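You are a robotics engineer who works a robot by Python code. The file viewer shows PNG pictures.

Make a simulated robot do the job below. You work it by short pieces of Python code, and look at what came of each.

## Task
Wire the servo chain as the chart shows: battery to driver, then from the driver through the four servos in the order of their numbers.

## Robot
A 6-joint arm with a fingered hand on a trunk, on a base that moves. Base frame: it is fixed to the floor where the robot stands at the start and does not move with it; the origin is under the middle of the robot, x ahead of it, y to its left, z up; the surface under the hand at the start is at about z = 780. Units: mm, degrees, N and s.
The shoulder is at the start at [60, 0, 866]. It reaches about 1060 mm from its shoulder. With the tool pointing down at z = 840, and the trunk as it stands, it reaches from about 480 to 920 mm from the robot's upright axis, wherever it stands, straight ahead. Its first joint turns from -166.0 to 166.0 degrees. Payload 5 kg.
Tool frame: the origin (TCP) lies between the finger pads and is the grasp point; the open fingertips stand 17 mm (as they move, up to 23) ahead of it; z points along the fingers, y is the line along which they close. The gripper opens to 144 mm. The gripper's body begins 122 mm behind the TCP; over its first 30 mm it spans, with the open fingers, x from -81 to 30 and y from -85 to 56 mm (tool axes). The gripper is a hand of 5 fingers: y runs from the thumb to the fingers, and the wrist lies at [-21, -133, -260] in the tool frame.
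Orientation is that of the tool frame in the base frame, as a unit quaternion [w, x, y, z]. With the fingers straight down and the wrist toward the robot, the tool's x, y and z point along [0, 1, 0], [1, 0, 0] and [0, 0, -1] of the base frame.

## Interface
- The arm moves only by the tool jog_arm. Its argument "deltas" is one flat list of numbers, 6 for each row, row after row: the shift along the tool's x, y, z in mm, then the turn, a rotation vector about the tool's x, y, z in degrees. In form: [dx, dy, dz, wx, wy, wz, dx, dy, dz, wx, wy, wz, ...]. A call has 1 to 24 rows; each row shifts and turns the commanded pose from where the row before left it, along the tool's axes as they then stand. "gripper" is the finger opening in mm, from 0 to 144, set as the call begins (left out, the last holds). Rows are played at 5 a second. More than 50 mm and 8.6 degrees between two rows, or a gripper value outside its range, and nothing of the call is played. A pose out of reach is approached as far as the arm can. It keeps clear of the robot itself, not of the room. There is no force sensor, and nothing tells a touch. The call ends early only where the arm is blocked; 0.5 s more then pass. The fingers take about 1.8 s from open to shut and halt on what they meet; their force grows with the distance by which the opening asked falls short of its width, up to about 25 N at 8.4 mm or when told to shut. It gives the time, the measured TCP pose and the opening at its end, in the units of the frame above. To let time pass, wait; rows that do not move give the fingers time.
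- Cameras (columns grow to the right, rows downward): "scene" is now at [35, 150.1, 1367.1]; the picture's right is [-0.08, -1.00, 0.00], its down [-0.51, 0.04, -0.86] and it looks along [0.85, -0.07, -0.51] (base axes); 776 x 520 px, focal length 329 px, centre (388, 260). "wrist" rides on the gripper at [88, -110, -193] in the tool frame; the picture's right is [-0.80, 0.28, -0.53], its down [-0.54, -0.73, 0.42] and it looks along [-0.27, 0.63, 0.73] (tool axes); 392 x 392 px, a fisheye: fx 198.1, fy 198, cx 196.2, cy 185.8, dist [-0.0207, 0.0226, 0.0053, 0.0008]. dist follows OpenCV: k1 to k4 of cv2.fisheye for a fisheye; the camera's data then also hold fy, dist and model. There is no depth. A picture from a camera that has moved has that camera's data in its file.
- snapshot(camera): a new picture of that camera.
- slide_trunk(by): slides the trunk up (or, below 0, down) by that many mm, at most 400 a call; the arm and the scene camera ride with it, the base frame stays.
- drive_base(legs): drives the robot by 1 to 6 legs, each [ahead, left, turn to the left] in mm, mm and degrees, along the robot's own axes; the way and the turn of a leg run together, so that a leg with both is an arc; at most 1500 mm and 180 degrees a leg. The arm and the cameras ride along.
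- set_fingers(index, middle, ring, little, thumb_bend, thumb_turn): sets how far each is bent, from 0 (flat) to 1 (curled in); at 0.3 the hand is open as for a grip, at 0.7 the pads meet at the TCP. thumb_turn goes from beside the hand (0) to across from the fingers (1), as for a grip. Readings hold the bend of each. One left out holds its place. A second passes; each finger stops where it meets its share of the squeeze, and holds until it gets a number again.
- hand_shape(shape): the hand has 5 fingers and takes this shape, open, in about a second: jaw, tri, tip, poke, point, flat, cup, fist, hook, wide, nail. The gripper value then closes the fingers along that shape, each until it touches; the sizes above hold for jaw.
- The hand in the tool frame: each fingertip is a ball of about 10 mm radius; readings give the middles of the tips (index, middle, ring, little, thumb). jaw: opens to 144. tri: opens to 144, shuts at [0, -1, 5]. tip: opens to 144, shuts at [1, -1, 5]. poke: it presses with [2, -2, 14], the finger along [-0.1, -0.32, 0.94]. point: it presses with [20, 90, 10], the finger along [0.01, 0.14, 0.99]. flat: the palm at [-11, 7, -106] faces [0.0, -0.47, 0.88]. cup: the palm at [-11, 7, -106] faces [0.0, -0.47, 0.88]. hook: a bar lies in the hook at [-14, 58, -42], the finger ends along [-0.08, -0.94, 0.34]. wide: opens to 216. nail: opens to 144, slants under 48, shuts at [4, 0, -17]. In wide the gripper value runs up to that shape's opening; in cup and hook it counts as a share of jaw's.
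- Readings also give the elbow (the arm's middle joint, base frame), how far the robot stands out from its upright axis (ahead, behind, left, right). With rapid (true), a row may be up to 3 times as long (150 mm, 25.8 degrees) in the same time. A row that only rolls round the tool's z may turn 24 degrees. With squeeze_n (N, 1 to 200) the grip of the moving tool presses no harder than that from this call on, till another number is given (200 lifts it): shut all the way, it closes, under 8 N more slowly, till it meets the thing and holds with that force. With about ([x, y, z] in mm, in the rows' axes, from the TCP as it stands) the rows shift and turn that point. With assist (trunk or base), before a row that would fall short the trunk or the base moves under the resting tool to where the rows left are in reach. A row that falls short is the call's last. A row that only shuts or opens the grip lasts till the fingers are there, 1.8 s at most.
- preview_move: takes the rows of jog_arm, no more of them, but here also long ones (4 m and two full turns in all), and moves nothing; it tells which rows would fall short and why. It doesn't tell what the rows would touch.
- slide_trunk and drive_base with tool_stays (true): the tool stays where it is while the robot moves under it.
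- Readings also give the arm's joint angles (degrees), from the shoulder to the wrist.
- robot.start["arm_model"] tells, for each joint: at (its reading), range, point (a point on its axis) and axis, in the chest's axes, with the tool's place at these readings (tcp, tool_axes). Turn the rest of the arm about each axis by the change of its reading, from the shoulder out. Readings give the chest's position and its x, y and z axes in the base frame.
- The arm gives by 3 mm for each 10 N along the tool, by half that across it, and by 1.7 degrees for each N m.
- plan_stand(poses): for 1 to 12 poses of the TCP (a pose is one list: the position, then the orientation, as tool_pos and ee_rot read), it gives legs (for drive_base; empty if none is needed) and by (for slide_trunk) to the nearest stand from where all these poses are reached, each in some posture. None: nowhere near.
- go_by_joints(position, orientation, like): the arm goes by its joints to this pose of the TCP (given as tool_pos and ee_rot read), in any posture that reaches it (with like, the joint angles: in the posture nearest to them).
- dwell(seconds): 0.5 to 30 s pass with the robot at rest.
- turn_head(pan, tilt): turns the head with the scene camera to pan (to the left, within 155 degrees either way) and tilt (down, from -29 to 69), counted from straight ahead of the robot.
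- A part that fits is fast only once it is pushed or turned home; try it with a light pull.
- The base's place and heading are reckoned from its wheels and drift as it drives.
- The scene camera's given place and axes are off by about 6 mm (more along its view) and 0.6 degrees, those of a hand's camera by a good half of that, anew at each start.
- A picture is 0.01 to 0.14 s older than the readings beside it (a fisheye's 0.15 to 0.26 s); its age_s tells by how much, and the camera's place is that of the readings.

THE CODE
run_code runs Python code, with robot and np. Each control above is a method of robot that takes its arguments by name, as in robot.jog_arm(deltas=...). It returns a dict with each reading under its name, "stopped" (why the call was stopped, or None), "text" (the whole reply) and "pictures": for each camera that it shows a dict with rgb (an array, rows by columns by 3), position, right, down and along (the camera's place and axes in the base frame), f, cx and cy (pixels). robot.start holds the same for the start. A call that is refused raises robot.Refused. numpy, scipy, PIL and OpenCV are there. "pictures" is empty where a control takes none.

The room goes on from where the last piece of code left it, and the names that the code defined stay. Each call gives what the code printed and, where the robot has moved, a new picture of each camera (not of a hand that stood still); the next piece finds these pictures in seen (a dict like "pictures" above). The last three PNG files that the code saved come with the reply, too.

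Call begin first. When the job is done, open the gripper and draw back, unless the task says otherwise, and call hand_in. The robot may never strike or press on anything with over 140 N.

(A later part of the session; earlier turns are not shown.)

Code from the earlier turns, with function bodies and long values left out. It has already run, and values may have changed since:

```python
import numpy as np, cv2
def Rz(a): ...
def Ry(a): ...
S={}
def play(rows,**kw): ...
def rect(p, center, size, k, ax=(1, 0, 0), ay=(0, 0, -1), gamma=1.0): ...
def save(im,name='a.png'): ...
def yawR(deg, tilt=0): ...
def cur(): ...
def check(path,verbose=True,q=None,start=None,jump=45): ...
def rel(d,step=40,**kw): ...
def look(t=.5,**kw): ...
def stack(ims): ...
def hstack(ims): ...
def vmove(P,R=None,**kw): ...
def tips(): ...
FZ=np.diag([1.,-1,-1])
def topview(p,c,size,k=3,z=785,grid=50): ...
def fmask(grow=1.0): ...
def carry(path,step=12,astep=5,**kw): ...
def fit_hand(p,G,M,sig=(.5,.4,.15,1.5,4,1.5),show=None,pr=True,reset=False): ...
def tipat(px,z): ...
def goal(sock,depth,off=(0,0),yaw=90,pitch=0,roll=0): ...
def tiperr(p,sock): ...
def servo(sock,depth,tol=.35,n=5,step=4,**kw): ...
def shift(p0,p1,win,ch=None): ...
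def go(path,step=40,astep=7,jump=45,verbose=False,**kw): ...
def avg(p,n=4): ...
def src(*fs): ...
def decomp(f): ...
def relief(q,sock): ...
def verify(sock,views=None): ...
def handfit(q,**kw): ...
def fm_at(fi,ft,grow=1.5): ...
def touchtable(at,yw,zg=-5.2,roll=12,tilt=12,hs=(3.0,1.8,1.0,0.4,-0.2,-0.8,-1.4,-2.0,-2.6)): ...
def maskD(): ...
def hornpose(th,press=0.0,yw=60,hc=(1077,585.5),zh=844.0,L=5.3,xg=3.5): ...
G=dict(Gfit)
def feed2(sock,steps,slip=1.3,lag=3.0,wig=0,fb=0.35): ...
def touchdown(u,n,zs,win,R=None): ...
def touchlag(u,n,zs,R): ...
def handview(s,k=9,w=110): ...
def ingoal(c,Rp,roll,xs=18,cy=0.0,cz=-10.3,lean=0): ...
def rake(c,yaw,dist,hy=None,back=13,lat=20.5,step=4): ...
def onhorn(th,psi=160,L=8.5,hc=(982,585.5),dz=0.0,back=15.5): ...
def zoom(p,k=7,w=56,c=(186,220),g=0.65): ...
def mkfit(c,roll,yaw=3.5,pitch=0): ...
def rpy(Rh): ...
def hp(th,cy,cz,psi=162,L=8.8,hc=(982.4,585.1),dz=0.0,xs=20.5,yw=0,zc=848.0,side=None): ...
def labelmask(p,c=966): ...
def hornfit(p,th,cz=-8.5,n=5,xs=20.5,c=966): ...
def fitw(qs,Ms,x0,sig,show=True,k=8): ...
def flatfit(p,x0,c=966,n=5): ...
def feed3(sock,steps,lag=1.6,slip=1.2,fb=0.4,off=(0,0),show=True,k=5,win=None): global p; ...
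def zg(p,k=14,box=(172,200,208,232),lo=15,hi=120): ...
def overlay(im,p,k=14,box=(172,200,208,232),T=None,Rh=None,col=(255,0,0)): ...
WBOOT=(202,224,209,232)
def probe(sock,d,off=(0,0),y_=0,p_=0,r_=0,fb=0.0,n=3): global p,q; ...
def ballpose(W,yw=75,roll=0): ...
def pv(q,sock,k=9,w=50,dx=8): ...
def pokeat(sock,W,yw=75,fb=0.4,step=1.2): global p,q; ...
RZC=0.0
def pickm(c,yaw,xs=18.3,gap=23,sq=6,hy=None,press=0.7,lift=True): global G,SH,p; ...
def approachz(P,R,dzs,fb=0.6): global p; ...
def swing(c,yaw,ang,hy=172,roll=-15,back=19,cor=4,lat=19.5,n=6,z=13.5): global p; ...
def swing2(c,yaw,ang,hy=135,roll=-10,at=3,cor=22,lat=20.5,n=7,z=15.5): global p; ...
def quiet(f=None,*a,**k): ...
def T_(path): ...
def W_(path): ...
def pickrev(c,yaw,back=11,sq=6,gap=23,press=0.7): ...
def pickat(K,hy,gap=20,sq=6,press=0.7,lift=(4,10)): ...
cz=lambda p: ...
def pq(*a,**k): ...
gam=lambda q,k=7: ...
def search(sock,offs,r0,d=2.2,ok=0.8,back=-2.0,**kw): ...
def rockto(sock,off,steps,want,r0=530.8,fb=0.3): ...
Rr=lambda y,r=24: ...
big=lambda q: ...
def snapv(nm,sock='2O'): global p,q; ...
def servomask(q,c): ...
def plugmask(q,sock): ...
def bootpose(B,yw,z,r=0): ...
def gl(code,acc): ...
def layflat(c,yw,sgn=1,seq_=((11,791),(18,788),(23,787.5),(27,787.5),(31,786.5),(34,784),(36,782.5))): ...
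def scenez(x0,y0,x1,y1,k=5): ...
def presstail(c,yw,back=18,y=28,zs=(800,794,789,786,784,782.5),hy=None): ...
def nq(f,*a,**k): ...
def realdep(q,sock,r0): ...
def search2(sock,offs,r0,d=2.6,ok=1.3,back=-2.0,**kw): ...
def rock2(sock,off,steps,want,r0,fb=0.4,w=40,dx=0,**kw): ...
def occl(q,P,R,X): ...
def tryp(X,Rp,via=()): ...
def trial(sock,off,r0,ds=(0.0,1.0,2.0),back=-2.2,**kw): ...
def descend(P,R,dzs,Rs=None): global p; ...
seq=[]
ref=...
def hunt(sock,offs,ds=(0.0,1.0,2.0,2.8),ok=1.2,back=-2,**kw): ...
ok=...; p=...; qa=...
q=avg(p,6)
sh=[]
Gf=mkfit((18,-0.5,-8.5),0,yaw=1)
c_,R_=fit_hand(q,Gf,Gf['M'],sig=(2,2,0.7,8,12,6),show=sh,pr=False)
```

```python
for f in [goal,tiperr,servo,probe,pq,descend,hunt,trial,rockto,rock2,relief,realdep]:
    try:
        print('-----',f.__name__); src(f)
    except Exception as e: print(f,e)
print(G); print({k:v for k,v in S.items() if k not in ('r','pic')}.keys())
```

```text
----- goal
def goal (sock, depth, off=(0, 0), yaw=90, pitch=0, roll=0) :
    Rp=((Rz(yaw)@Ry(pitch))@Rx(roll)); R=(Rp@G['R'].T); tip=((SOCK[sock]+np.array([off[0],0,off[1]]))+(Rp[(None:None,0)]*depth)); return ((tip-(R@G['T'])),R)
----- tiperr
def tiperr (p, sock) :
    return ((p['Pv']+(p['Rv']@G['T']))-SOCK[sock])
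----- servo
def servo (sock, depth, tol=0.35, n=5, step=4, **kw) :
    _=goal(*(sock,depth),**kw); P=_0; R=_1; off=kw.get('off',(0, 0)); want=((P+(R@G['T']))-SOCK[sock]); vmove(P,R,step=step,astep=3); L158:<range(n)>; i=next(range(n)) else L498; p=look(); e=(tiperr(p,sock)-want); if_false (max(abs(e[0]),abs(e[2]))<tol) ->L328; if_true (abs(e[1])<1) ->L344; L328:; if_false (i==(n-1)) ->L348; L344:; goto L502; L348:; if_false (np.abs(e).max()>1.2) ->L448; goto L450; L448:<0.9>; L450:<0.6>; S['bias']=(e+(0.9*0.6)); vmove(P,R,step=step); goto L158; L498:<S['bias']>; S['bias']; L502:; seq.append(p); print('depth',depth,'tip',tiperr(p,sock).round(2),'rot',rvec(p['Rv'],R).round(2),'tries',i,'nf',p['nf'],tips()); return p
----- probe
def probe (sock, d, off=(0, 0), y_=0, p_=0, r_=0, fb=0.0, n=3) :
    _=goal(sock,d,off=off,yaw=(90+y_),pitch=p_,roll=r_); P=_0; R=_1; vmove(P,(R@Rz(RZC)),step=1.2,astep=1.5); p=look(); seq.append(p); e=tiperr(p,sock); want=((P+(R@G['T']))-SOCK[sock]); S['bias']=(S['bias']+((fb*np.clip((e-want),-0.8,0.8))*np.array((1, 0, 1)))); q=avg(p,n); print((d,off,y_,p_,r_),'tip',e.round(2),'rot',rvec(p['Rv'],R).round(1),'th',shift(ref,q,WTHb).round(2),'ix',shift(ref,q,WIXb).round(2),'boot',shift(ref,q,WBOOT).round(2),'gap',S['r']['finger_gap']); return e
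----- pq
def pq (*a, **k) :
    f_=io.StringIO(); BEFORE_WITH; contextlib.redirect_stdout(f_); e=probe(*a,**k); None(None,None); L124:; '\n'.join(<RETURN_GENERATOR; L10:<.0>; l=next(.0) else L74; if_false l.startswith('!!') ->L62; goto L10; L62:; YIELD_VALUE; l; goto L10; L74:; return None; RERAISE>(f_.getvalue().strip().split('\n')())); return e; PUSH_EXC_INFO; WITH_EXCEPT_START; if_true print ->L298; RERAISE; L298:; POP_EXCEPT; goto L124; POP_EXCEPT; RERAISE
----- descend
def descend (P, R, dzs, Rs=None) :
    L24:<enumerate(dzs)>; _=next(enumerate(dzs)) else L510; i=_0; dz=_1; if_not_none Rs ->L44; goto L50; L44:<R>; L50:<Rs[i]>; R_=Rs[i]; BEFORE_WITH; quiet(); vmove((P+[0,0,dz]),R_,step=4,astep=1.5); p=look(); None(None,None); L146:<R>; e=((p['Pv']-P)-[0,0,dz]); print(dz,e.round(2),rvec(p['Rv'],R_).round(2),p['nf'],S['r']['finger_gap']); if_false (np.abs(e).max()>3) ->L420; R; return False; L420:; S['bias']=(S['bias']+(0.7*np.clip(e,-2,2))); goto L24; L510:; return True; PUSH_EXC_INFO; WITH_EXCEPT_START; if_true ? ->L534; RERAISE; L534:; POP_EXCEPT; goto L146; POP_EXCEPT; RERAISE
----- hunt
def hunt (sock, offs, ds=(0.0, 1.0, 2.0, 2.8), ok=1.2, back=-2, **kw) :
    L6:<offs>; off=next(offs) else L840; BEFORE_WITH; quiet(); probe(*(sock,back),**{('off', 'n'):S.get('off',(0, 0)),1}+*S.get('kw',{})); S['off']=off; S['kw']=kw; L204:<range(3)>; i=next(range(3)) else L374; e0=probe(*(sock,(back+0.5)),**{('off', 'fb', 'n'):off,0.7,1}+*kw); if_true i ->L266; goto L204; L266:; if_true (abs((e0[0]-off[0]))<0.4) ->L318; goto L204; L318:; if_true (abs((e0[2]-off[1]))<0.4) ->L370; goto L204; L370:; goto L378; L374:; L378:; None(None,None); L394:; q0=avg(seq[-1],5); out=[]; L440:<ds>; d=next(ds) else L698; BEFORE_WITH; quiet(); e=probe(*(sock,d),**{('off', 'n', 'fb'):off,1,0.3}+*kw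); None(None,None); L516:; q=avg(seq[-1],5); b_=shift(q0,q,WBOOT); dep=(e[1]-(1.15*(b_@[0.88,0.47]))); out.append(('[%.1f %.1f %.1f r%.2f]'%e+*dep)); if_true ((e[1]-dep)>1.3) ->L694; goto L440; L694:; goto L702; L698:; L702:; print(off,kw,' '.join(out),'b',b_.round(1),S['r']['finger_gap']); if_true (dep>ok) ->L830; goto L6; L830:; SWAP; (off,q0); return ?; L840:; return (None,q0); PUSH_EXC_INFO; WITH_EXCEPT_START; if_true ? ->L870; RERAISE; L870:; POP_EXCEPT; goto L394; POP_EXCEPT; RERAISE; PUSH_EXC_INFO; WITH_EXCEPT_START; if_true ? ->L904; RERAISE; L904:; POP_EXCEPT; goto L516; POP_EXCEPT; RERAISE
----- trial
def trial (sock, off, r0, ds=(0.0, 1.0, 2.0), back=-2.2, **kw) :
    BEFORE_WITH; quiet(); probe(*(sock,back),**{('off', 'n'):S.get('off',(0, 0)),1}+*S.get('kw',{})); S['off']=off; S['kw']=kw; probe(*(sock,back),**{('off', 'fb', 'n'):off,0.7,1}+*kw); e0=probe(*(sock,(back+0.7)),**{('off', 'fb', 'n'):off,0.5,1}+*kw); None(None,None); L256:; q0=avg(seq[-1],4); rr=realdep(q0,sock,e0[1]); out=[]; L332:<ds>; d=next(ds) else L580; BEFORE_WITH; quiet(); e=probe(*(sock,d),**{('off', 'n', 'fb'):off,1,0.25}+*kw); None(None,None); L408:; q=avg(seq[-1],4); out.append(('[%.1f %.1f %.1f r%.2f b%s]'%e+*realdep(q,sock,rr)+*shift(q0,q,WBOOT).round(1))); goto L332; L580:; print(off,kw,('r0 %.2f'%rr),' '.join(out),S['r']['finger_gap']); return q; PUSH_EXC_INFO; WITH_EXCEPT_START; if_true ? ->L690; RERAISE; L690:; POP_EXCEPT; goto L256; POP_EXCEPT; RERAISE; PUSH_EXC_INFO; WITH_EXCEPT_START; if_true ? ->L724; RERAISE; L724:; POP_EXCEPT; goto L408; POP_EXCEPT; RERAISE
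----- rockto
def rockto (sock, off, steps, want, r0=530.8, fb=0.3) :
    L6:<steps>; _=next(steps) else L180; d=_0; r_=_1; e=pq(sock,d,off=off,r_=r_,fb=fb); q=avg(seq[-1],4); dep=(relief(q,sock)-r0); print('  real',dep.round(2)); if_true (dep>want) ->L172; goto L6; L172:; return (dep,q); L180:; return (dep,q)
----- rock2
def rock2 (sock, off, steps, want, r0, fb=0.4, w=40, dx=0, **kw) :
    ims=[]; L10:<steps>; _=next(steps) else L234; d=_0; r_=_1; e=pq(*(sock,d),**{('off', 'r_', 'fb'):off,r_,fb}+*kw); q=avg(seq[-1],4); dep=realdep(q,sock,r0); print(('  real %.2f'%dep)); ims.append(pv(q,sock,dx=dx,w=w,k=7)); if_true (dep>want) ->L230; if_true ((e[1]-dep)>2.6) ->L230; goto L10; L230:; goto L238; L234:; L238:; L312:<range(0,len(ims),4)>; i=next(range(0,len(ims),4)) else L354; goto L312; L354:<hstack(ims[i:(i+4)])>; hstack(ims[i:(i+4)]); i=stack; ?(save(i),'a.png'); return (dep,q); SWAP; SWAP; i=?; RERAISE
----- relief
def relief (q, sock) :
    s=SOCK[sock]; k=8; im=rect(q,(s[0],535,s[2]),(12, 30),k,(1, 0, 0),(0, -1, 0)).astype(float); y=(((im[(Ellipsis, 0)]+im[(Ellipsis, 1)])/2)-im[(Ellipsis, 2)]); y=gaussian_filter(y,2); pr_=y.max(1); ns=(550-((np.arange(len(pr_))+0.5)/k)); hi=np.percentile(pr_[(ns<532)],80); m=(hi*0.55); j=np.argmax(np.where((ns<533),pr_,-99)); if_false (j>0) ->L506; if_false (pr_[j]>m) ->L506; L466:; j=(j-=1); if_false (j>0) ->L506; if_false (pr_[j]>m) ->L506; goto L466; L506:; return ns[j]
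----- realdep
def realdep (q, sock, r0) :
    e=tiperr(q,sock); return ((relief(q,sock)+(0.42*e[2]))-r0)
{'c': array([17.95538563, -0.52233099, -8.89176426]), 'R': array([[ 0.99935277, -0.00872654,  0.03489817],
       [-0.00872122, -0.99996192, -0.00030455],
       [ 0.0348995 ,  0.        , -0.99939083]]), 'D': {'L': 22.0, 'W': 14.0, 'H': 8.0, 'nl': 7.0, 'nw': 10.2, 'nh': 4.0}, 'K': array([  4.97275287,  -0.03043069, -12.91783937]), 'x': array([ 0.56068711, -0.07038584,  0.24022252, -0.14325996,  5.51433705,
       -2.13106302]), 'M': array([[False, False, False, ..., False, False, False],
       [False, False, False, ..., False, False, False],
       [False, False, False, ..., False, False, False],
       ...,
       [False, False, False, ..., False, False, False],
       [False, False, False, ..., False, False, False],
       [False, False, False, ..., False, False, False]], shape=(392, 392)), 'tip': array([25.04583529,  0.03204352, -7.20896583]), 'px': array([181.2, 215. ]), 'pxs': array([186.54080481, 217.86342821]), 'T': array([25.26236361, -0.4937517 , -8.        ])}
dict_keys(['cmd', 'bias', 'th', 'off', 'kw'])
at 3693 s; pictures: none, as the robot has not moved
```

```python
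for f in [ingoal,tipat,fit_hand,mkfit,rpy,pv,vmove,carry,look,avg,tips,shift,verify,pokeat,ballpose,pickm,play,rel,go]:
    try:
        print('-----',f.__name__); src(f)
    except Exception as e: print(f,e)
print(RZC, S['bias'], S['th'], S['off'], S['kw'])
```

```text
----- ingoal
def ingoal (c, Rp, roll, xs=18, cy=0.0, cz=-10.3, lean=0) :
    Rh=(Rx(-roll)@FZ); R=((Rp@Ry(lean))@Rh.T); K=np.array([4,cy,cz]); P=((np.array(c,float)-((xs-4)*Rp[(None:None,0)]))-(R@K)); return (P,R)
----- tipat
def tipat (px, z) :
    d=ray(*[handcam(V[0])]+*px,**); return (CAMP+((d*(z-CAMP[2]))/d[2]))
----- fit_hand
def fit_hand (p, G, M, sig=(0.5, 0.4, 0.15, 1.5, 4, 1.5), show=None, pr=True, reset=False) :
    pc=handcam(p); x=(G['x'].copy()*not reset); sig=np.array(sig,float); L160:<range(2)>; it=next(range(2)) else L332; o=Obs(*[pc]+*hpose(G,x)+*M+*G['D'],**); sc=(3+(o.con*0.06)); _=lsq(<return np.r_[((o.res(*hpose(G,x),**)/sc),(x/sig))]>,x,(([0.15]*3)+([0.8]*3))); x=_0; r_=_1; cov=_2; goto L160; L332:; G['x']=x; _=hpose(G,x); c=_0; R=_1; G['tip']=(c+(R[(None:None,0)]*G['D']['nl'])); G['px']=proj(pc,G['tip'])[0]; G['pxs']=proj(pc,c)[0]; if_none show ->L568; show.append(o.show(c,R,10)); L568:; if_false pr ->L870; print('  hand',x.round(2),'tip',G['tip'].round(2),'px',G['px'].round(2),G['pxs'].round(2),'rms',(r_[None:-6].std()*sc).round(1),'con',round(o.con)); L870:; return (c,R)
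----- mkfit
def mkfit (c, roll, yaw=3.5, pitch=0) :
    Rn=(((Rx(-roll)@FZ)@Rz(yaw))@Ry(pitch)); c=np.array(c,float); return dict(c=c,R=Rn,D=DIM,K=(c-(Rn[(None:None,0)]*15.5)),x=np.zeros(6),M=maskD())
----- rpy
def rpy (Rh) :
    f=<return Rot.from_matrix(((((Rx(-x[0])@FZ)@Rz(x[1]))@Ry(x[2])).T@Rh)).as_rotvec()>; return least_squares(f,(0, 0, 0)).x
----- pv
def pv (q, sock, k=9, w=50, dx=8) :
    s_=SOCK[sock]; im=rect(q,((s_[0]+dx),545,(s_[2]+3)),(w,44),k,ay=(0, -1, 0),gamma=0.55); L106:<range(525,568,5)>; n=next(range(525,568,5)) else L290; y=int(((567-n)*k)); cv2.line(im,(0,y),(14,y),(255, 255, 0),1); cv2.putText(im,str(n),(15,(y+4)),0,0.35,(255, 255, 0),1); goto L106; L290:; y=int((21*k)); cv2.line(im,(40,y),((w*k),y),(0, 255, 0),1); return im
----- vmove
def vmove (P, R=None, **kw) :
    return move(*((np.array(P,float)-S['bias']),R),**kw)
----- carry
def carry (path, step=12, astep=5, **kw) :
    L28:<path>; _=next(path) else L118; P=_0; R=_1; goto L28; L118:; ((np.array(P,float)-S['bias']),R); R=check; P=R; if_true ?(P,False) ->L174; print('refused'); return False; L174:; L178:<path>; _=next(path) else L340; P=_0; R=_1; vmove(*(P,R),**{('step', 'astep'):step,astep}+*kw); if_false held(S.get('th',6)) ->L292; goto L178; L292:; print('LOST',S['r']['finger_gap']); return False; L340:; return True; SWAP; SWAP; R=?; P=?; RERAISE
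----- look
def look (t=0.5, **kw) :
    return locate(*(rest('wrist',t)),**kw)
----- avg
def avg (p, n=4) :
    L88:<range((n-1))>; i=next(range((n-1))) else L164; goto L88; L164:; snap('wrist')['rgb'].astype(float); i=[p['rgb'].astype(float)]; ims=(?+i); q=dict(p); q['rgb']=np.mean(ims,0).round().astype(np.uint8); return q; SWAP; SWAP; i=?; RERAISE
----- tips
def tips () :
    f=S['r']['fingertips']; return (f[0],f[4],S['r']['finger_gap'])
----- shift
def shift (p0, p1, win, ch=None) :
    _=win; x0=_0; y0=_1; x1=_2; y1=_3; if_true ch ->L34; ch; L34:<<return np.log((gray(p)+15))>>; f=<return np.log((gray(p)+15))>; a=gaussian_filter(f(p0),0.7); b=gaussian_filter(f(p1),0.7).astype(np.float32); _=np.gradient(a); gy=_0; gx=_1; _=np.mgrid[(y0:y1,x0:x1)]; Y=_0; X=_1; sl=np.s_[(y0:y1,x0:x1)]; A_=np.stack([a[sl].ravel(),np.ones(X.size),gx[sl].ravel(),gy[sl].ravel(),(X-X.mean()).ravel(),(Y-Y.mean()).ravel()],1); d=np.zeros(2); L702:<range(15)>; i=next(range(15)) else L1114; y=cv2.remap(b,(X+d[0]).astype(np.float32),(Y+d[1]).astype(np.float32),cv2.INTER_CUBIC).ravel(); co=np.linalg.lstsq(A_,y,rcond=None)[0]; d=(d+=np.clip((-co[2:4]/max(co[0],0.3)),-0.5,0.5)); goto L702; L1114:; return d
----- verify
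def verify (sock, views=None) :
    u=SOCK[sock][0]; ps=[]; if_true views ->L104; views; L104:; L106:; _=next([(((u+62),600,885),135),(((u+46),600,885),150),(((u+110),590,885),115)]) else L288; P=_0; yaw=_1; if_true go([((np.array(P)-S['bias']),yawR(yaw))],step=25) ->L232; goto L106; L232:; ps.append(st('v')); goto L106; L288:; x=fit_sock(ps,sock,x0=(7, 0, 0, 0),masks=([fmask(2)]*len(ps))); sockview(ps,sock,k=8); return (x,ps)
----- pokeat
def pokeat (sock, W, yw=75, fb=0.4, step=1.2) :
    _=ballpose(W,yw); P=_0; R=_1; vmove(P,R,step=step); p=look(); e=(p['Pv']-P); S['bias']=(S['bias']+((fb*np.clip(e,-0.8,0.8))*np.array((1, 0, 1)))); f=np.array(S['r']['fingertips'][0]); q=avg(p,3); print(np.round(W,1),'err',e.round(2),'ball',(p['Pv']+(p['Rv']@(f+(1.3, -0.5, -0.5)))).round(1),f); return e
----- ballpose
def ballpose (W, yw=75, roll=0) :
    R=(yawR(yw)@Rx(roll)); return ((np.array(W,float)-(R@BC)),R)
----- pickm
def pickm (c, yaw, xs=18.3, gap=23, sq=6, hy=None, press=0.7, lift=True) :
    SH=[]; pose_=<if_none hy ->L24; goto L32; L24:<hy>; L32:<(yaw-1.5)>; R=hy((yaw-1.5)); a=np.radians(yaw); K=(np.array((c[0],c[1],783.1))-((xs-4.5)*np.array((np.cos(a),np.sin(a),0)))); return ((K-(R@np.array((4.5, -1.0, -7.8)))),R)>; _=pose_(c,yaw); P=_0; R=_1; vmove((P+(0, 0, 25)),R,step=10,astep=4,gripper=gap,squeeze_n=200); p=look(); S['bias']=(p['Pv']-S['cmd'][0]); vmove((P+(0, 0, 10)),R,step=5); p=st('pre'); S['bias']=(p['Pv']-S['cmd'][0]); print('nf',p['nf']); _=fit_table([p],c,yaw,[fmask(2)],D=DIM,show=SH); c=_0; yaw=_1; _=pose_(c,yaw); P=_0; R=_1; vmove((P+(0, 0, 3)),R,step=3); z0=(cur()[0][2]-S['cmd'][0][2]); L494:<(1.5, 0.3, -0.7, -1.7, -2.7)>; dz=next((1.5, 0.3, -0.7, -1.7, -2.7)) else L764; vmove((P+(0,0,dz)),R,step=1.5); p=look(); lag=((cur()[0][2]-S['cmd'][0][2])-z0); print(dz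,(p['Pv']-P).round(2),('lag %.2f'%lag),p['nf']); if_true (dz<=(-press+0.01)) ->L744; goto L494; L744:; if_true (lag>0.9) ->L760; goto L494; L760:; goto L768; L764:; L768:; _=fit_table([p],c,yaw,[fmask(2)],D=DIM,show=False); c=_0; yaw=_1; print('before shut',(p['Rv'].T@(c-p['Pv'])).round(2)); play([([0]*6)],gripper=0,squeeze_n=sq); p=st('shut'); _=fit_table([p],c,yaw,[fmask(1.5)],D=DIM,show=SH); c=_0; yaw=_1; G=setgrip(p,c,yaw,13,DIM); G['M']=fmask(1.8); print('grip',G['c'].round(2),rpy(G['R']).round(1)); fit_hand(p,G,G['M']); if_false lift ->L1506; rel((0, 0, 4),step=2); rel((0, 0, 12),step=4); p=st('up'); fit_hand(avg(p,3),G,G['M'],show=SH); L1506:; save(stack(SH[-2:None]),'f.png'); return held(5)
----- play
def play (rows, **kw) :
    L46:<range(0,len(rows),24)>; i=next(range(0,len(rows),24)) else L262; L124:<rows[i:(i+24)]>; row=next(rows[i:(i+24)]) else L174; L134:<row>; x=next(row) else L166; goto L134; L166:<float(x)>; float(x); goto L124; L174:<row>; row; x=(); row='deltas'; r=?(?(*upd,**{robot.jog_arm,x}+*kw)); if_true r['stopped'] ->L226; goto L46; L226:; print('STOPPED',r['stopped']); return r; L262:; return r; SWAP; SWAP; x=?; row=?; RERAISE
----- rel
def rel (d, step=40, **kw) :
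    return move(*((S['cmd'][0]+np.array(d,float)),None,step),**kw)
----- go
def go (path, step=40, astep=7, jump=45, verbose=False, **kw) :
    if_true check(path,verbose,jump=jump) ->L78; print('REFUSED'); check(path,True,jump=jump); return False; L78:; L82:<path>; _=next(path) else L124; P=_0; R=_1; move(*(P,R),**{('step', 'astep'):step,astep}+*kw); goto L82; L124:; return True
0.0 [-3.74806407  0.75963536 -0.11172265] 5 (-0.7, -0.2) {}
at 3693 s; pictures: none, as the robot has not moved
```

```python
p=look()
print(p['Pv'].round(1), S['r']['finger_gap'])
from PIL import Image
Image.fromarray(p['rgb']).resize((1176,1176),Image.LANCZOS).save('a.png')
sc=robot.snapshot(camera='scene')
Image.fromarray(sc['pictures']['scene']['rgb']).resize((1552,1040),Image.LANCZOS).save('b.png')
```

```text
[1058.1  678.8  879.8] 9.6
at 3694 s; pictures: scene, wrist, a.png, b.png
```

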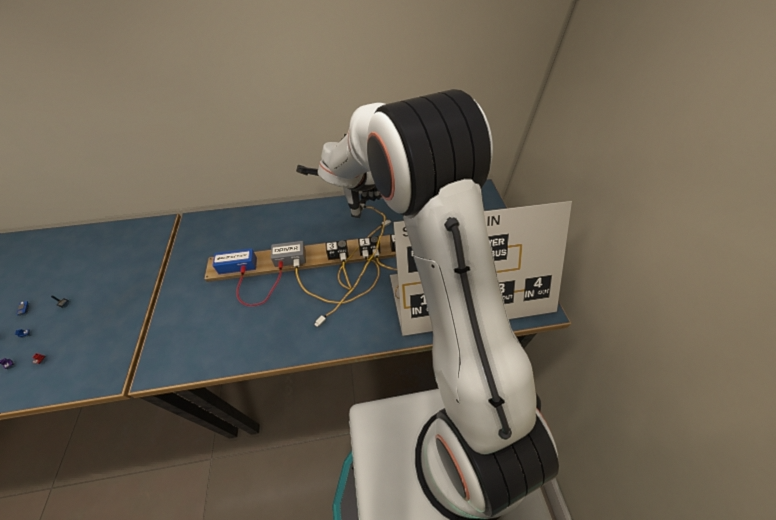

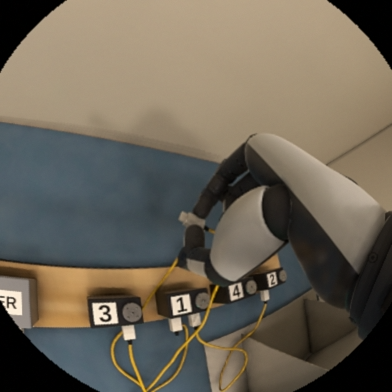

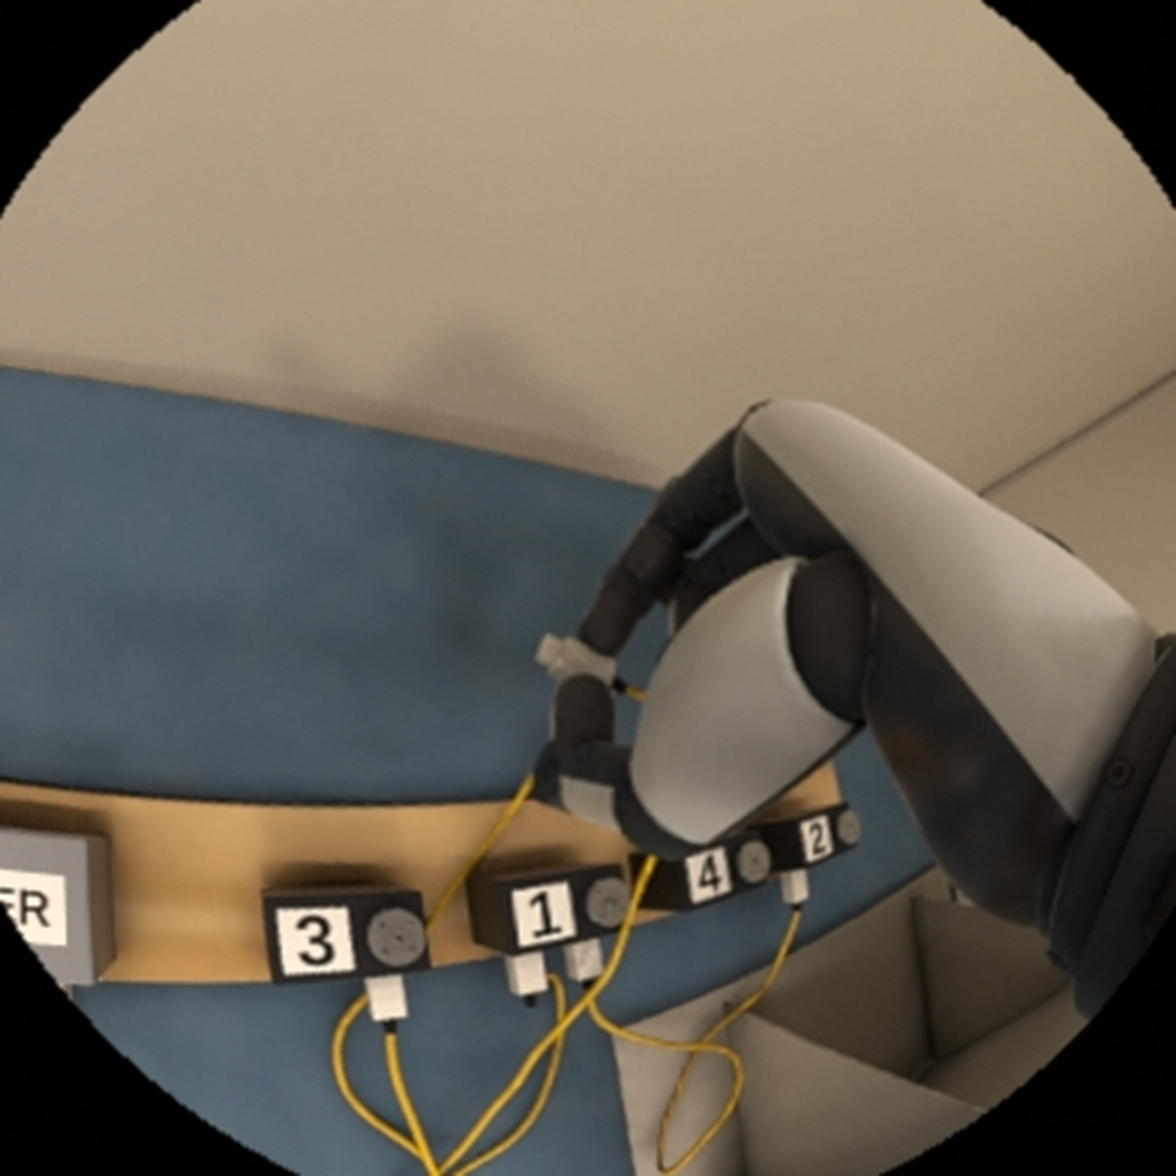

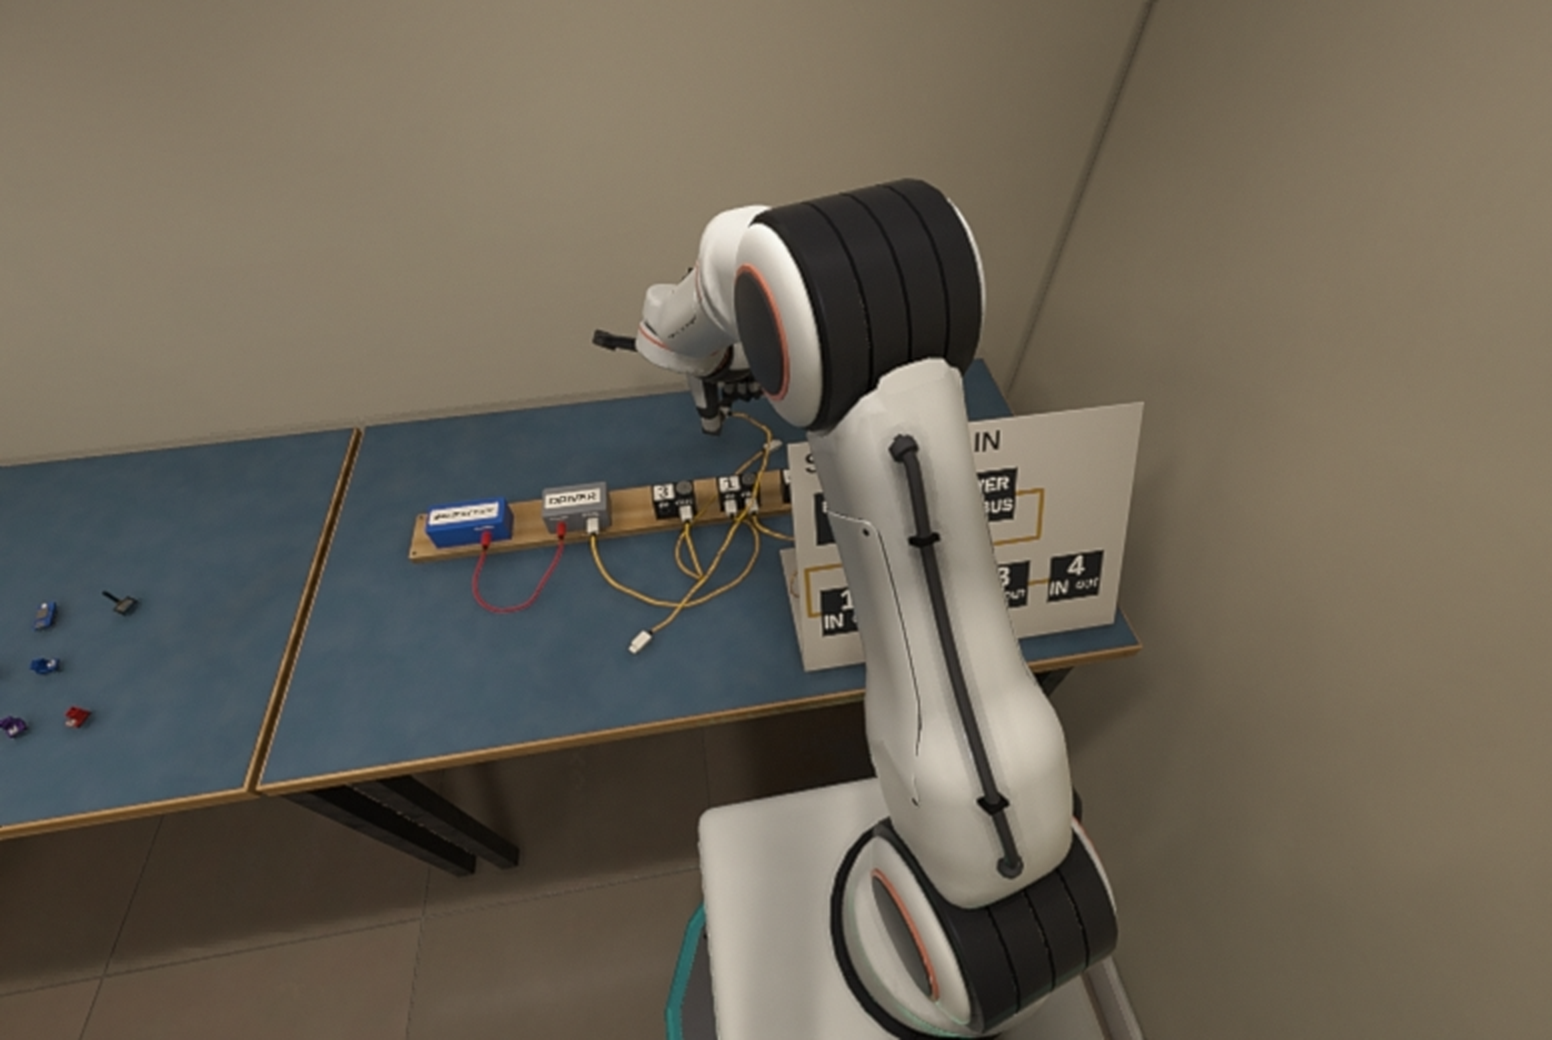

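```python
SH=[]
q=avg(look(),5)
G2=mkfit((18.9,-1.0,-8.3),0,yaw=0.8,pitch=2.5); 
c_,R_=fit_hand(q,G2,fmask(1.8),show=SH); print(c_.round(2),rpy(R_).round(1))
save(stack(SH),'f.png')
G['px']=G2['px']; G['T']=tipat(G['px'],-7.0); G['R']=FZ@Rz(0.8)@Ry(3); print(G['T'])
P,R=goal('4I',-6,off=(-0.2,-1.0)); print(P)
path=[((1100,610,885),yawR(118)),((1138,570,880),yawR(92)),(P+[0,8,50],R),(P+[0,0,30],R)]
print(check(W_(path),True))
```

```text
hand [-0.39  0.03  0.08 -1.08  2.87 -0.75] tip [25.43 -0.82 -6.98] px [180.55 215.44] [185.91 218.37] rms 4.8 con 69
[18.46 -0.82 -7.63] [1.1 0.1 5.4]
[25.43749674 -0.83339504 -7.        ]
[1141.30815089  536.95457224  806.72781833]
Traceback (most recent call last):
  File "code502", line 10, in <module>
    print(check(W_(path),True))
          ~~~~~^^^^^^^^^^^^^^^
TypeError: cannot unpack non-iterable bool object
at 3694 s; pictures: scene, wrist, f.png
```

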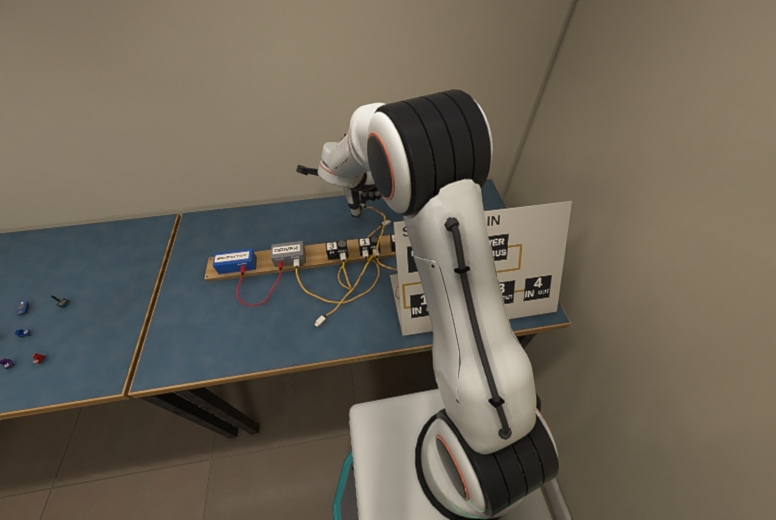

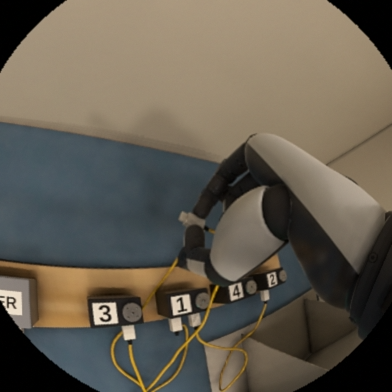

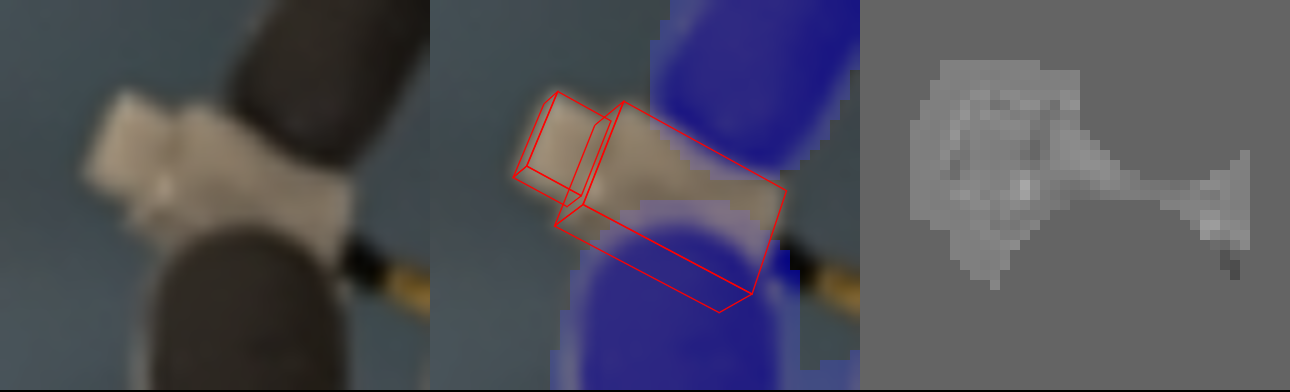

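```python
src(topview); src(W_); src(layflat); src(nq)
im=rect(q,(1060,660,781),(300,240),3,(1,0,0),(0,-1,0),gamma=0.6)
save(im,'a.png')
```

```text
def topview (p, c, size, k=3, z=785, grid=50) :
    im=rect(p,(c[0],c[1],z),size,k,ay=(0, -1, 0),gamma=0.8); L204:; u=next(range((int(np.ceil(((c[0]-(size[0]/2))/grid)))*grid),int((c[0]+(size[0]/2))),grid)) else L718; L370:; n=next(range((int(np.ceil(((c[1]-(size[1]/2))/grid)))*grid),int((c[1]+(size[1]/2))),grid)) else L708; y=int((((c[1]+(size[1]/2))-n)*k)); x=int((((u-c[0])+(size[0]/2))*k)); cv2.drawMarker(im,(x,y),(255, 0, 0),cv2.MARKER_CROSS,6,1); if_true ((u%(2*grid))==0) ->L598; goto L370; L598:; if_true ((n%(2*grid))==0) ->L626; goto L370; L626:; cv2.putText(im,('%d,%d'%(u,n)),((x+3),(y-3)),0,0.4,(255, 255, 255),1); goto L370; L708:; goto L204; L718:; return im
def W_ (path) :
    _=ck(path); ok=_0; L=_1; d=eval(L[-1].strip().rsplit(' ',1)[0]); e=<RETURN_GENERATOR; L10:<.0>; l=next(.0) else L118; YIELD_VALUE; float(re.search('err ([\\d.]+)',l).group(1)); goto L10; L118:; return None; RERAISE>(L[None:-1]()); L210:<d.items()>; _=next(d.items()) else L266; k=_0; v=_1; if_true (v[0]<25) ->L242; goto L210; L242:<{}>; if_true (k!='table') ->L258; goto L210; L258:<{}>; MAP_ADD; goto L210; L266:<v>; v; v=k; k={}; return (e,v,k); max; SWAP; v=ok; k=?; RERAISE
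def layflat (c, yw, sgn=1, seq_=((11, 791), (18, 788), (23, 787.5), (27, 787.5), (31, 786.5), (34, 784), (36, 782.5))) :
    a=np.radians(yw); cb=(np.array(c[None:2])-(11*np.array([np.cos(a),np.sin(a)]))); R=yawR(yw); f=<return (np.array([cb[0],cb[1],z])+(R@np.array([-3.0,(-sgn*y),0])))>; ims=[]; if_true check([((f(11,815)-S['bias']),R),((f(11,785)-S['bias']),R),((f(36,783)-S['bias']),R)],False) ->L426; return None; L426:; BEFORE_WITH; quiet(); vmove(f(11,815),R,step=10,astep=5,gripper=40); p=look(); S['bias']=(p['Pv']-S['cmd'][0]); None(None,None); L572:; L576:<seq_>; _=next(seq_) else L856; y=_0; z=_1; BEFORE_WITH; quiet(); if_false (y>11) ->L650; goto L652; L650:<2>; L652:<5>; f(y,z)(R,2,step=5); p=look(0.5); None(None,None); L696:<vmove>; e=(p['Pv']-f(y,z)); ims.append(cz(p)); if_true (e[2]>1.8) ->L796; goto L576; L796:<vmove>; print('contact',y,z,e.round(1)); vmove; goto L860; L856:; L860:; robot.dwell(seconds=1); BEFORE_WITH; quiet(); vmove(f(y,(z+8)),R,step=2); vmove(f(12,820),R,step=6); p=look(); ims.append(cz(p)); None(None,None); L1084:; if_false (len(ims)>4) ->L1198; goto L1218; L1198:; L1218:<hstack(ims)>; stack([hstack(ims[None:4]),hstack(ims[4:None])])(hstack(ims),'a.png'); return p; PUSH_EXC_INFO; WITH_EXCEPT_START; if_true save ->L1252; RERAISE; L1252:; POP_EXCEPT; goto L572; POP_EXCEPT; RERAISE; PUSH_EXC_INFO; WITH_EXCEPT_START; if_true ? ->L1288; RERAISE; L1288:; POP_EXCEPT; goto L696; POP_EXCEPT; RERAISE; PUSH_EXC_INFO; WITH_EXCEPT_START; if_true ? ->L1324; RERAISE; L1324:; POP_EXCEPT; goto L1084; POP_EXCEPT; RERAISE
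def nq (f, *a, **k) :
    f_=io.StringIO(); BEFORE_WITH; contextlib.redirect_stdout(f_); r=f(*a,**k); None(None,None); L118:; '\n'.join(<RETURN_GENERATOR; L10:<.0>; l=next(.0) else L74; if_false l.startswith('!!') ->L62; goto L10; L62:; YIELD_VALUE; l; goto L10; L74:; return None; RERAISE>(f_.getvalue().strip().split('\n')())); return r; PUSH_EXC_INFO; WITH_EXCEPT_START; if_true print ->L292; RERAISE; L292:; POP_EXCEPT; goto L118; POP_EXCEPT; RERAISE
at 3694 s; pictures: a.png
```

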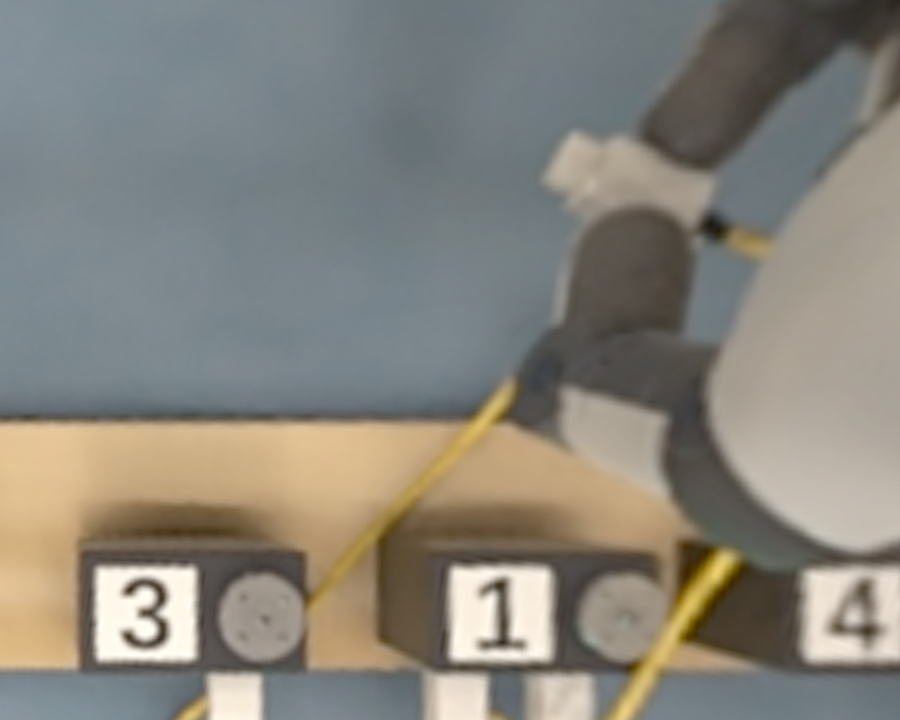

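```python
Rq=yawR(150); Pq=np.array([1055,705,775.3])
ok=carry([(Pq+[0,0,60],Rq),(Pq+[0,0,12],Rq)],step=10)
print(ok)
if ok:
    SH=[]
    with quiet(): p=look()
    S['bias']=p['Pv']-S['cmd'][0]
    for dz in (4,1.5,0.3,-0.7):
        with quiet():
            vmove(Pq+[0,0,dz],Rq,step=1.5); p=look()
        print(dz,(p['Pv']-Pq).round(2),p['nf'],S['r']['finger_gap'])
        c_,R_=fit_hand(avg(p,3),G2,fmask(1.8),show=SH); print(c_.round(2),rpy(R_).round(1))
    save(stack(SH[-2:]),'f.png')
```

```text
True
4 [-0.69 -0.14  4.02] 3 9.6
  hand [-0.51 -0.28  0.23 -0.37  4.66  0.2 ] tip [25.24 -0.88 -6.42] px [180.44 215.71] [185.9  218.49] rms 4.6 con 103
[18.3  -0.76 -7.3 ] [0.4 1.  7.2]
1.5 [-1.22 -1.33  1.49] 3 9.6
  hand [-0.58 -0.32  0.19  0.24  3.59  0.68] tip [25.21 -1.04 -6.81] px [180.57 215.74] [186.02 218.51] rms 4.2 con 100
[18.25 -0.86 -7.55] [-0.3  1.5  6.1]
0.3 [-1.98 -0.36  0.64] 3 9.6
  hand [-0.51 -0.25  0.26 -0.29  4.15  0.32] tip [25.27 -0.96 -6.65] px [180.49 215.7 ] [185.94 218.49] rms 4.3 con 99
[18.31 -0.83 -7.46] [0.3 1.1 6.6]
-0.7 [-1.58 -1.05 -0.57] 3 9.7
  hand [-0.46 -0.24  0.25 -1.05  3.52  0.48] tip [25.34 -1.02 -6.88] px [180.52 215.65] [185.95 218.45] rms 4.6 con 100
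[18.38 -0.87 -7.61] [1.  1.4 6. ]
at 3703 s; pictures: scene, wrist, f.png
```

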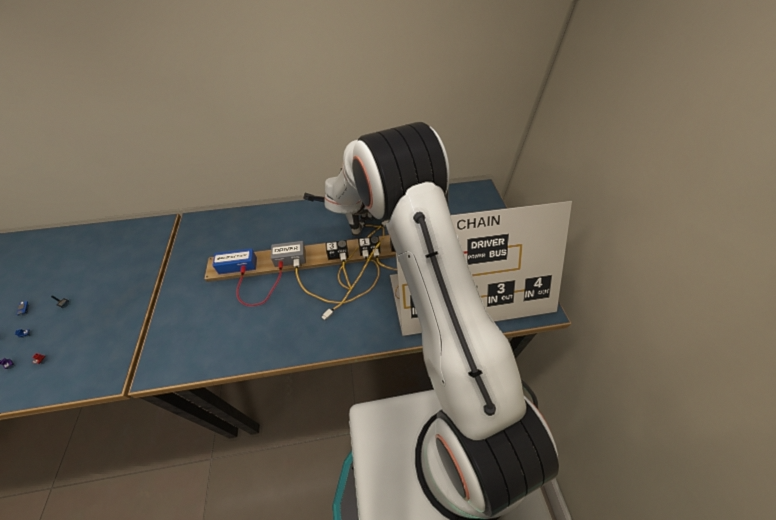

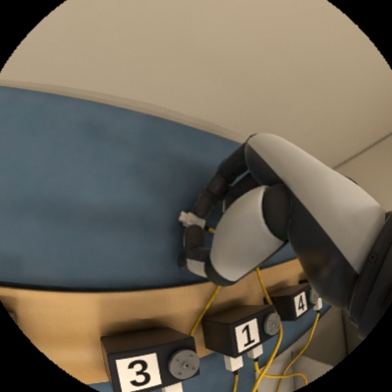

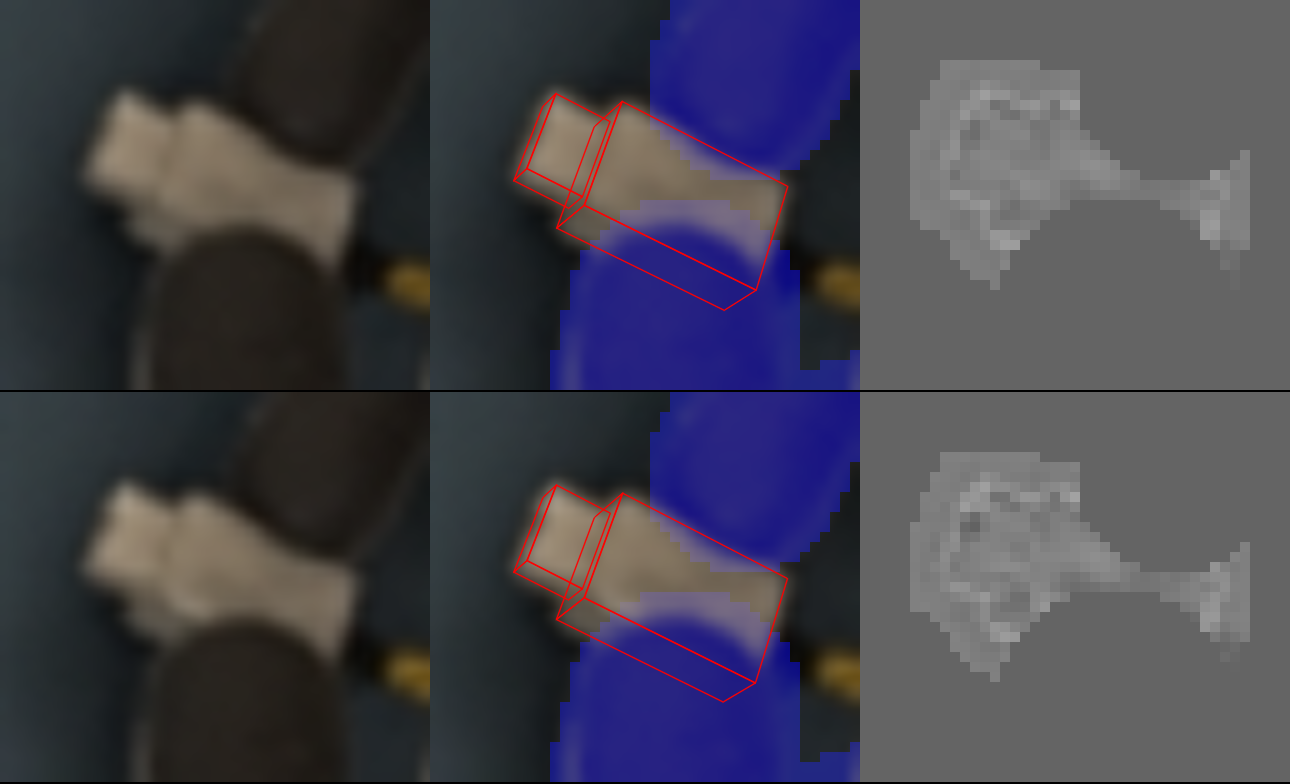

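```python
z0=cur()[0][2]-S['cmd'][0][2]; print(z0)
for dz in (-1.5,-2.3,-3.1):
    with quiet():
        vmove(Pq+[0,0,dz],Rq,step=1.5); p=look()
    lag=cur()[0][2]-S['cmd'][0][2]-z0
    print(dz,(p['Pv']-Pq).round(2),p['nf'],tips(),'lag %.2f'%lag)
    c_,R_=fit_hand(avg(p,3),G2,fmask(1.8),show=SH); print(c_.round(2),rpy(R_).round(1))
    if lag>0.9: break
save(stack(SH[-2:]),'f.png')
```

```text
0.6805408884148392
-1.5 [-1.43 -0.34 -0.96] 3 ([4.9, 12.6, -15.8], [4.5, -16.7, -18.5], 9.7) lag 0.30
  hand [-0.48 -0.15  0.2   0.09  2.3   0.52] tip [25.37 -1.14 -7.31] px [180.64 215.61] [186.03 218.45] rms 4.7 con 100
[18.39 -0.98 -7.9 ] [-0.1  1.3  4.8]
-2.3 [-1.26 -0.46 -1.63] 3 ([4.7, 12.8, -16.8], [4.5, -16.7, -18.5], 9.8) lag -0.40
  hand [-0.53 -0.12  0.24 -0.35  2.58 -0.2 ] tip [25.31 -0.88 -7.25] px [180.73 215.46] [186.11 218.36] rms 4.9 con 100
[18.34 -0.81 -7.87] [0.4 0.6 5.1]
-3.1 [-1.22 -0.43 -1.66] 3 ([4.7, 12.8, -16.8], [4.5, -16.7, -18.5], 9.8) lag 0.40
  hand [-0.57 -0.23  0.27 -0.59  2.49  0.25] tip [25.28 -0.95 -7.31] px [180.76 215.51] [186.15 218.37] rms 5.0 con 99
[18.3  -0.82 -7.92] [0.6 1.1 5. ]
at 3706 s; pictures: scene, wrist, f.png
```

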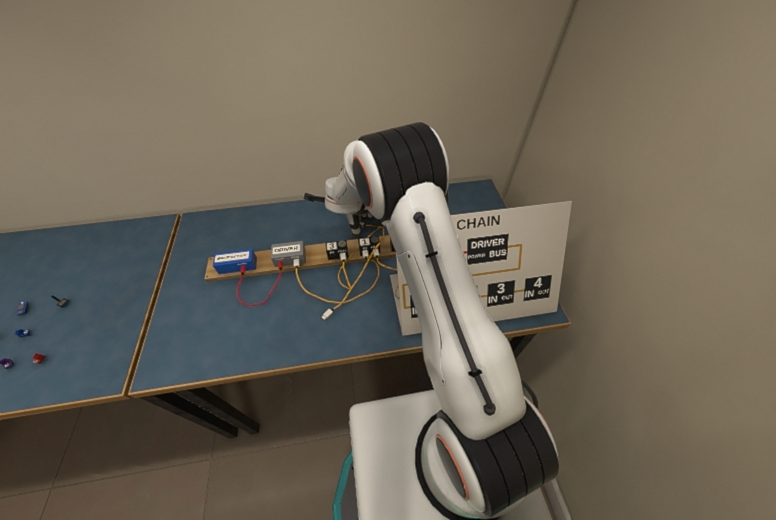

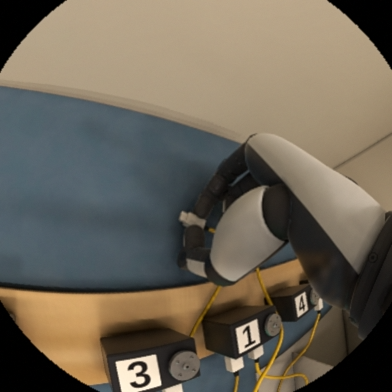

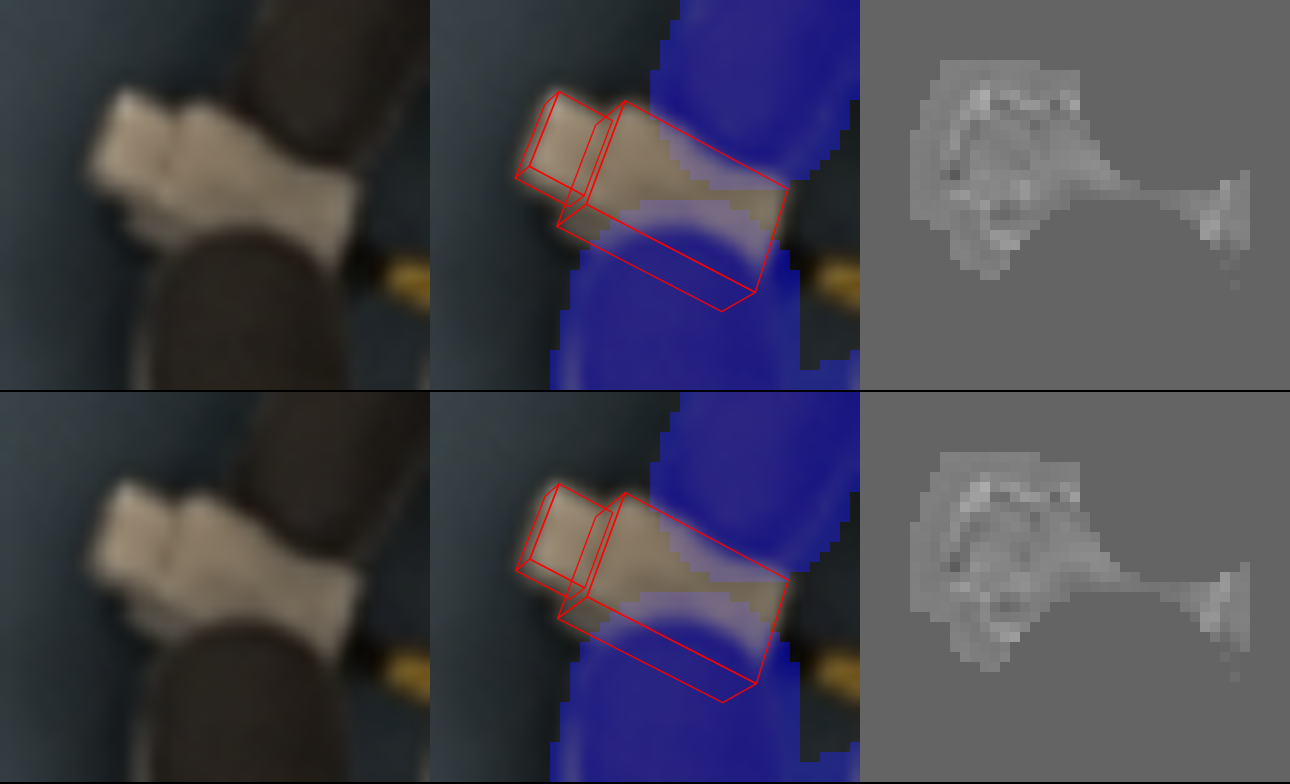

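```python
with quiet():
    vmove(Pq+[0,0,-1.2],Rq,step=1.5)
    play([[0]*6],gripper=16,squeeze_n=6); p=look()
print((p['Pv']-Pq).round(2),tips())
c_,R_=fit_hand(avg(p,3),G2,fmask(1.8),show=SH); print(c_.round(2),rpy(R_).round(1))
save(stack(SH[-2:]),'f.png')
```

```text
[-0.99 -0.81 -1.42] ([3.9, 17.0, -16.4], [3.0, -19.7, -18.0], 15.5)
  hand [-1.54 -1.96  1.08 -0.24 13.5   6.53] tip [23.4  -1.62 -3.93] px [180.53 217.73] [186.41 219.53] rms 5.2 con 107
[16.73 -0.75 -5.86] [-0.8  7.3 16.1]
at 3708 s; pictures: scene, wrist, f.png
```

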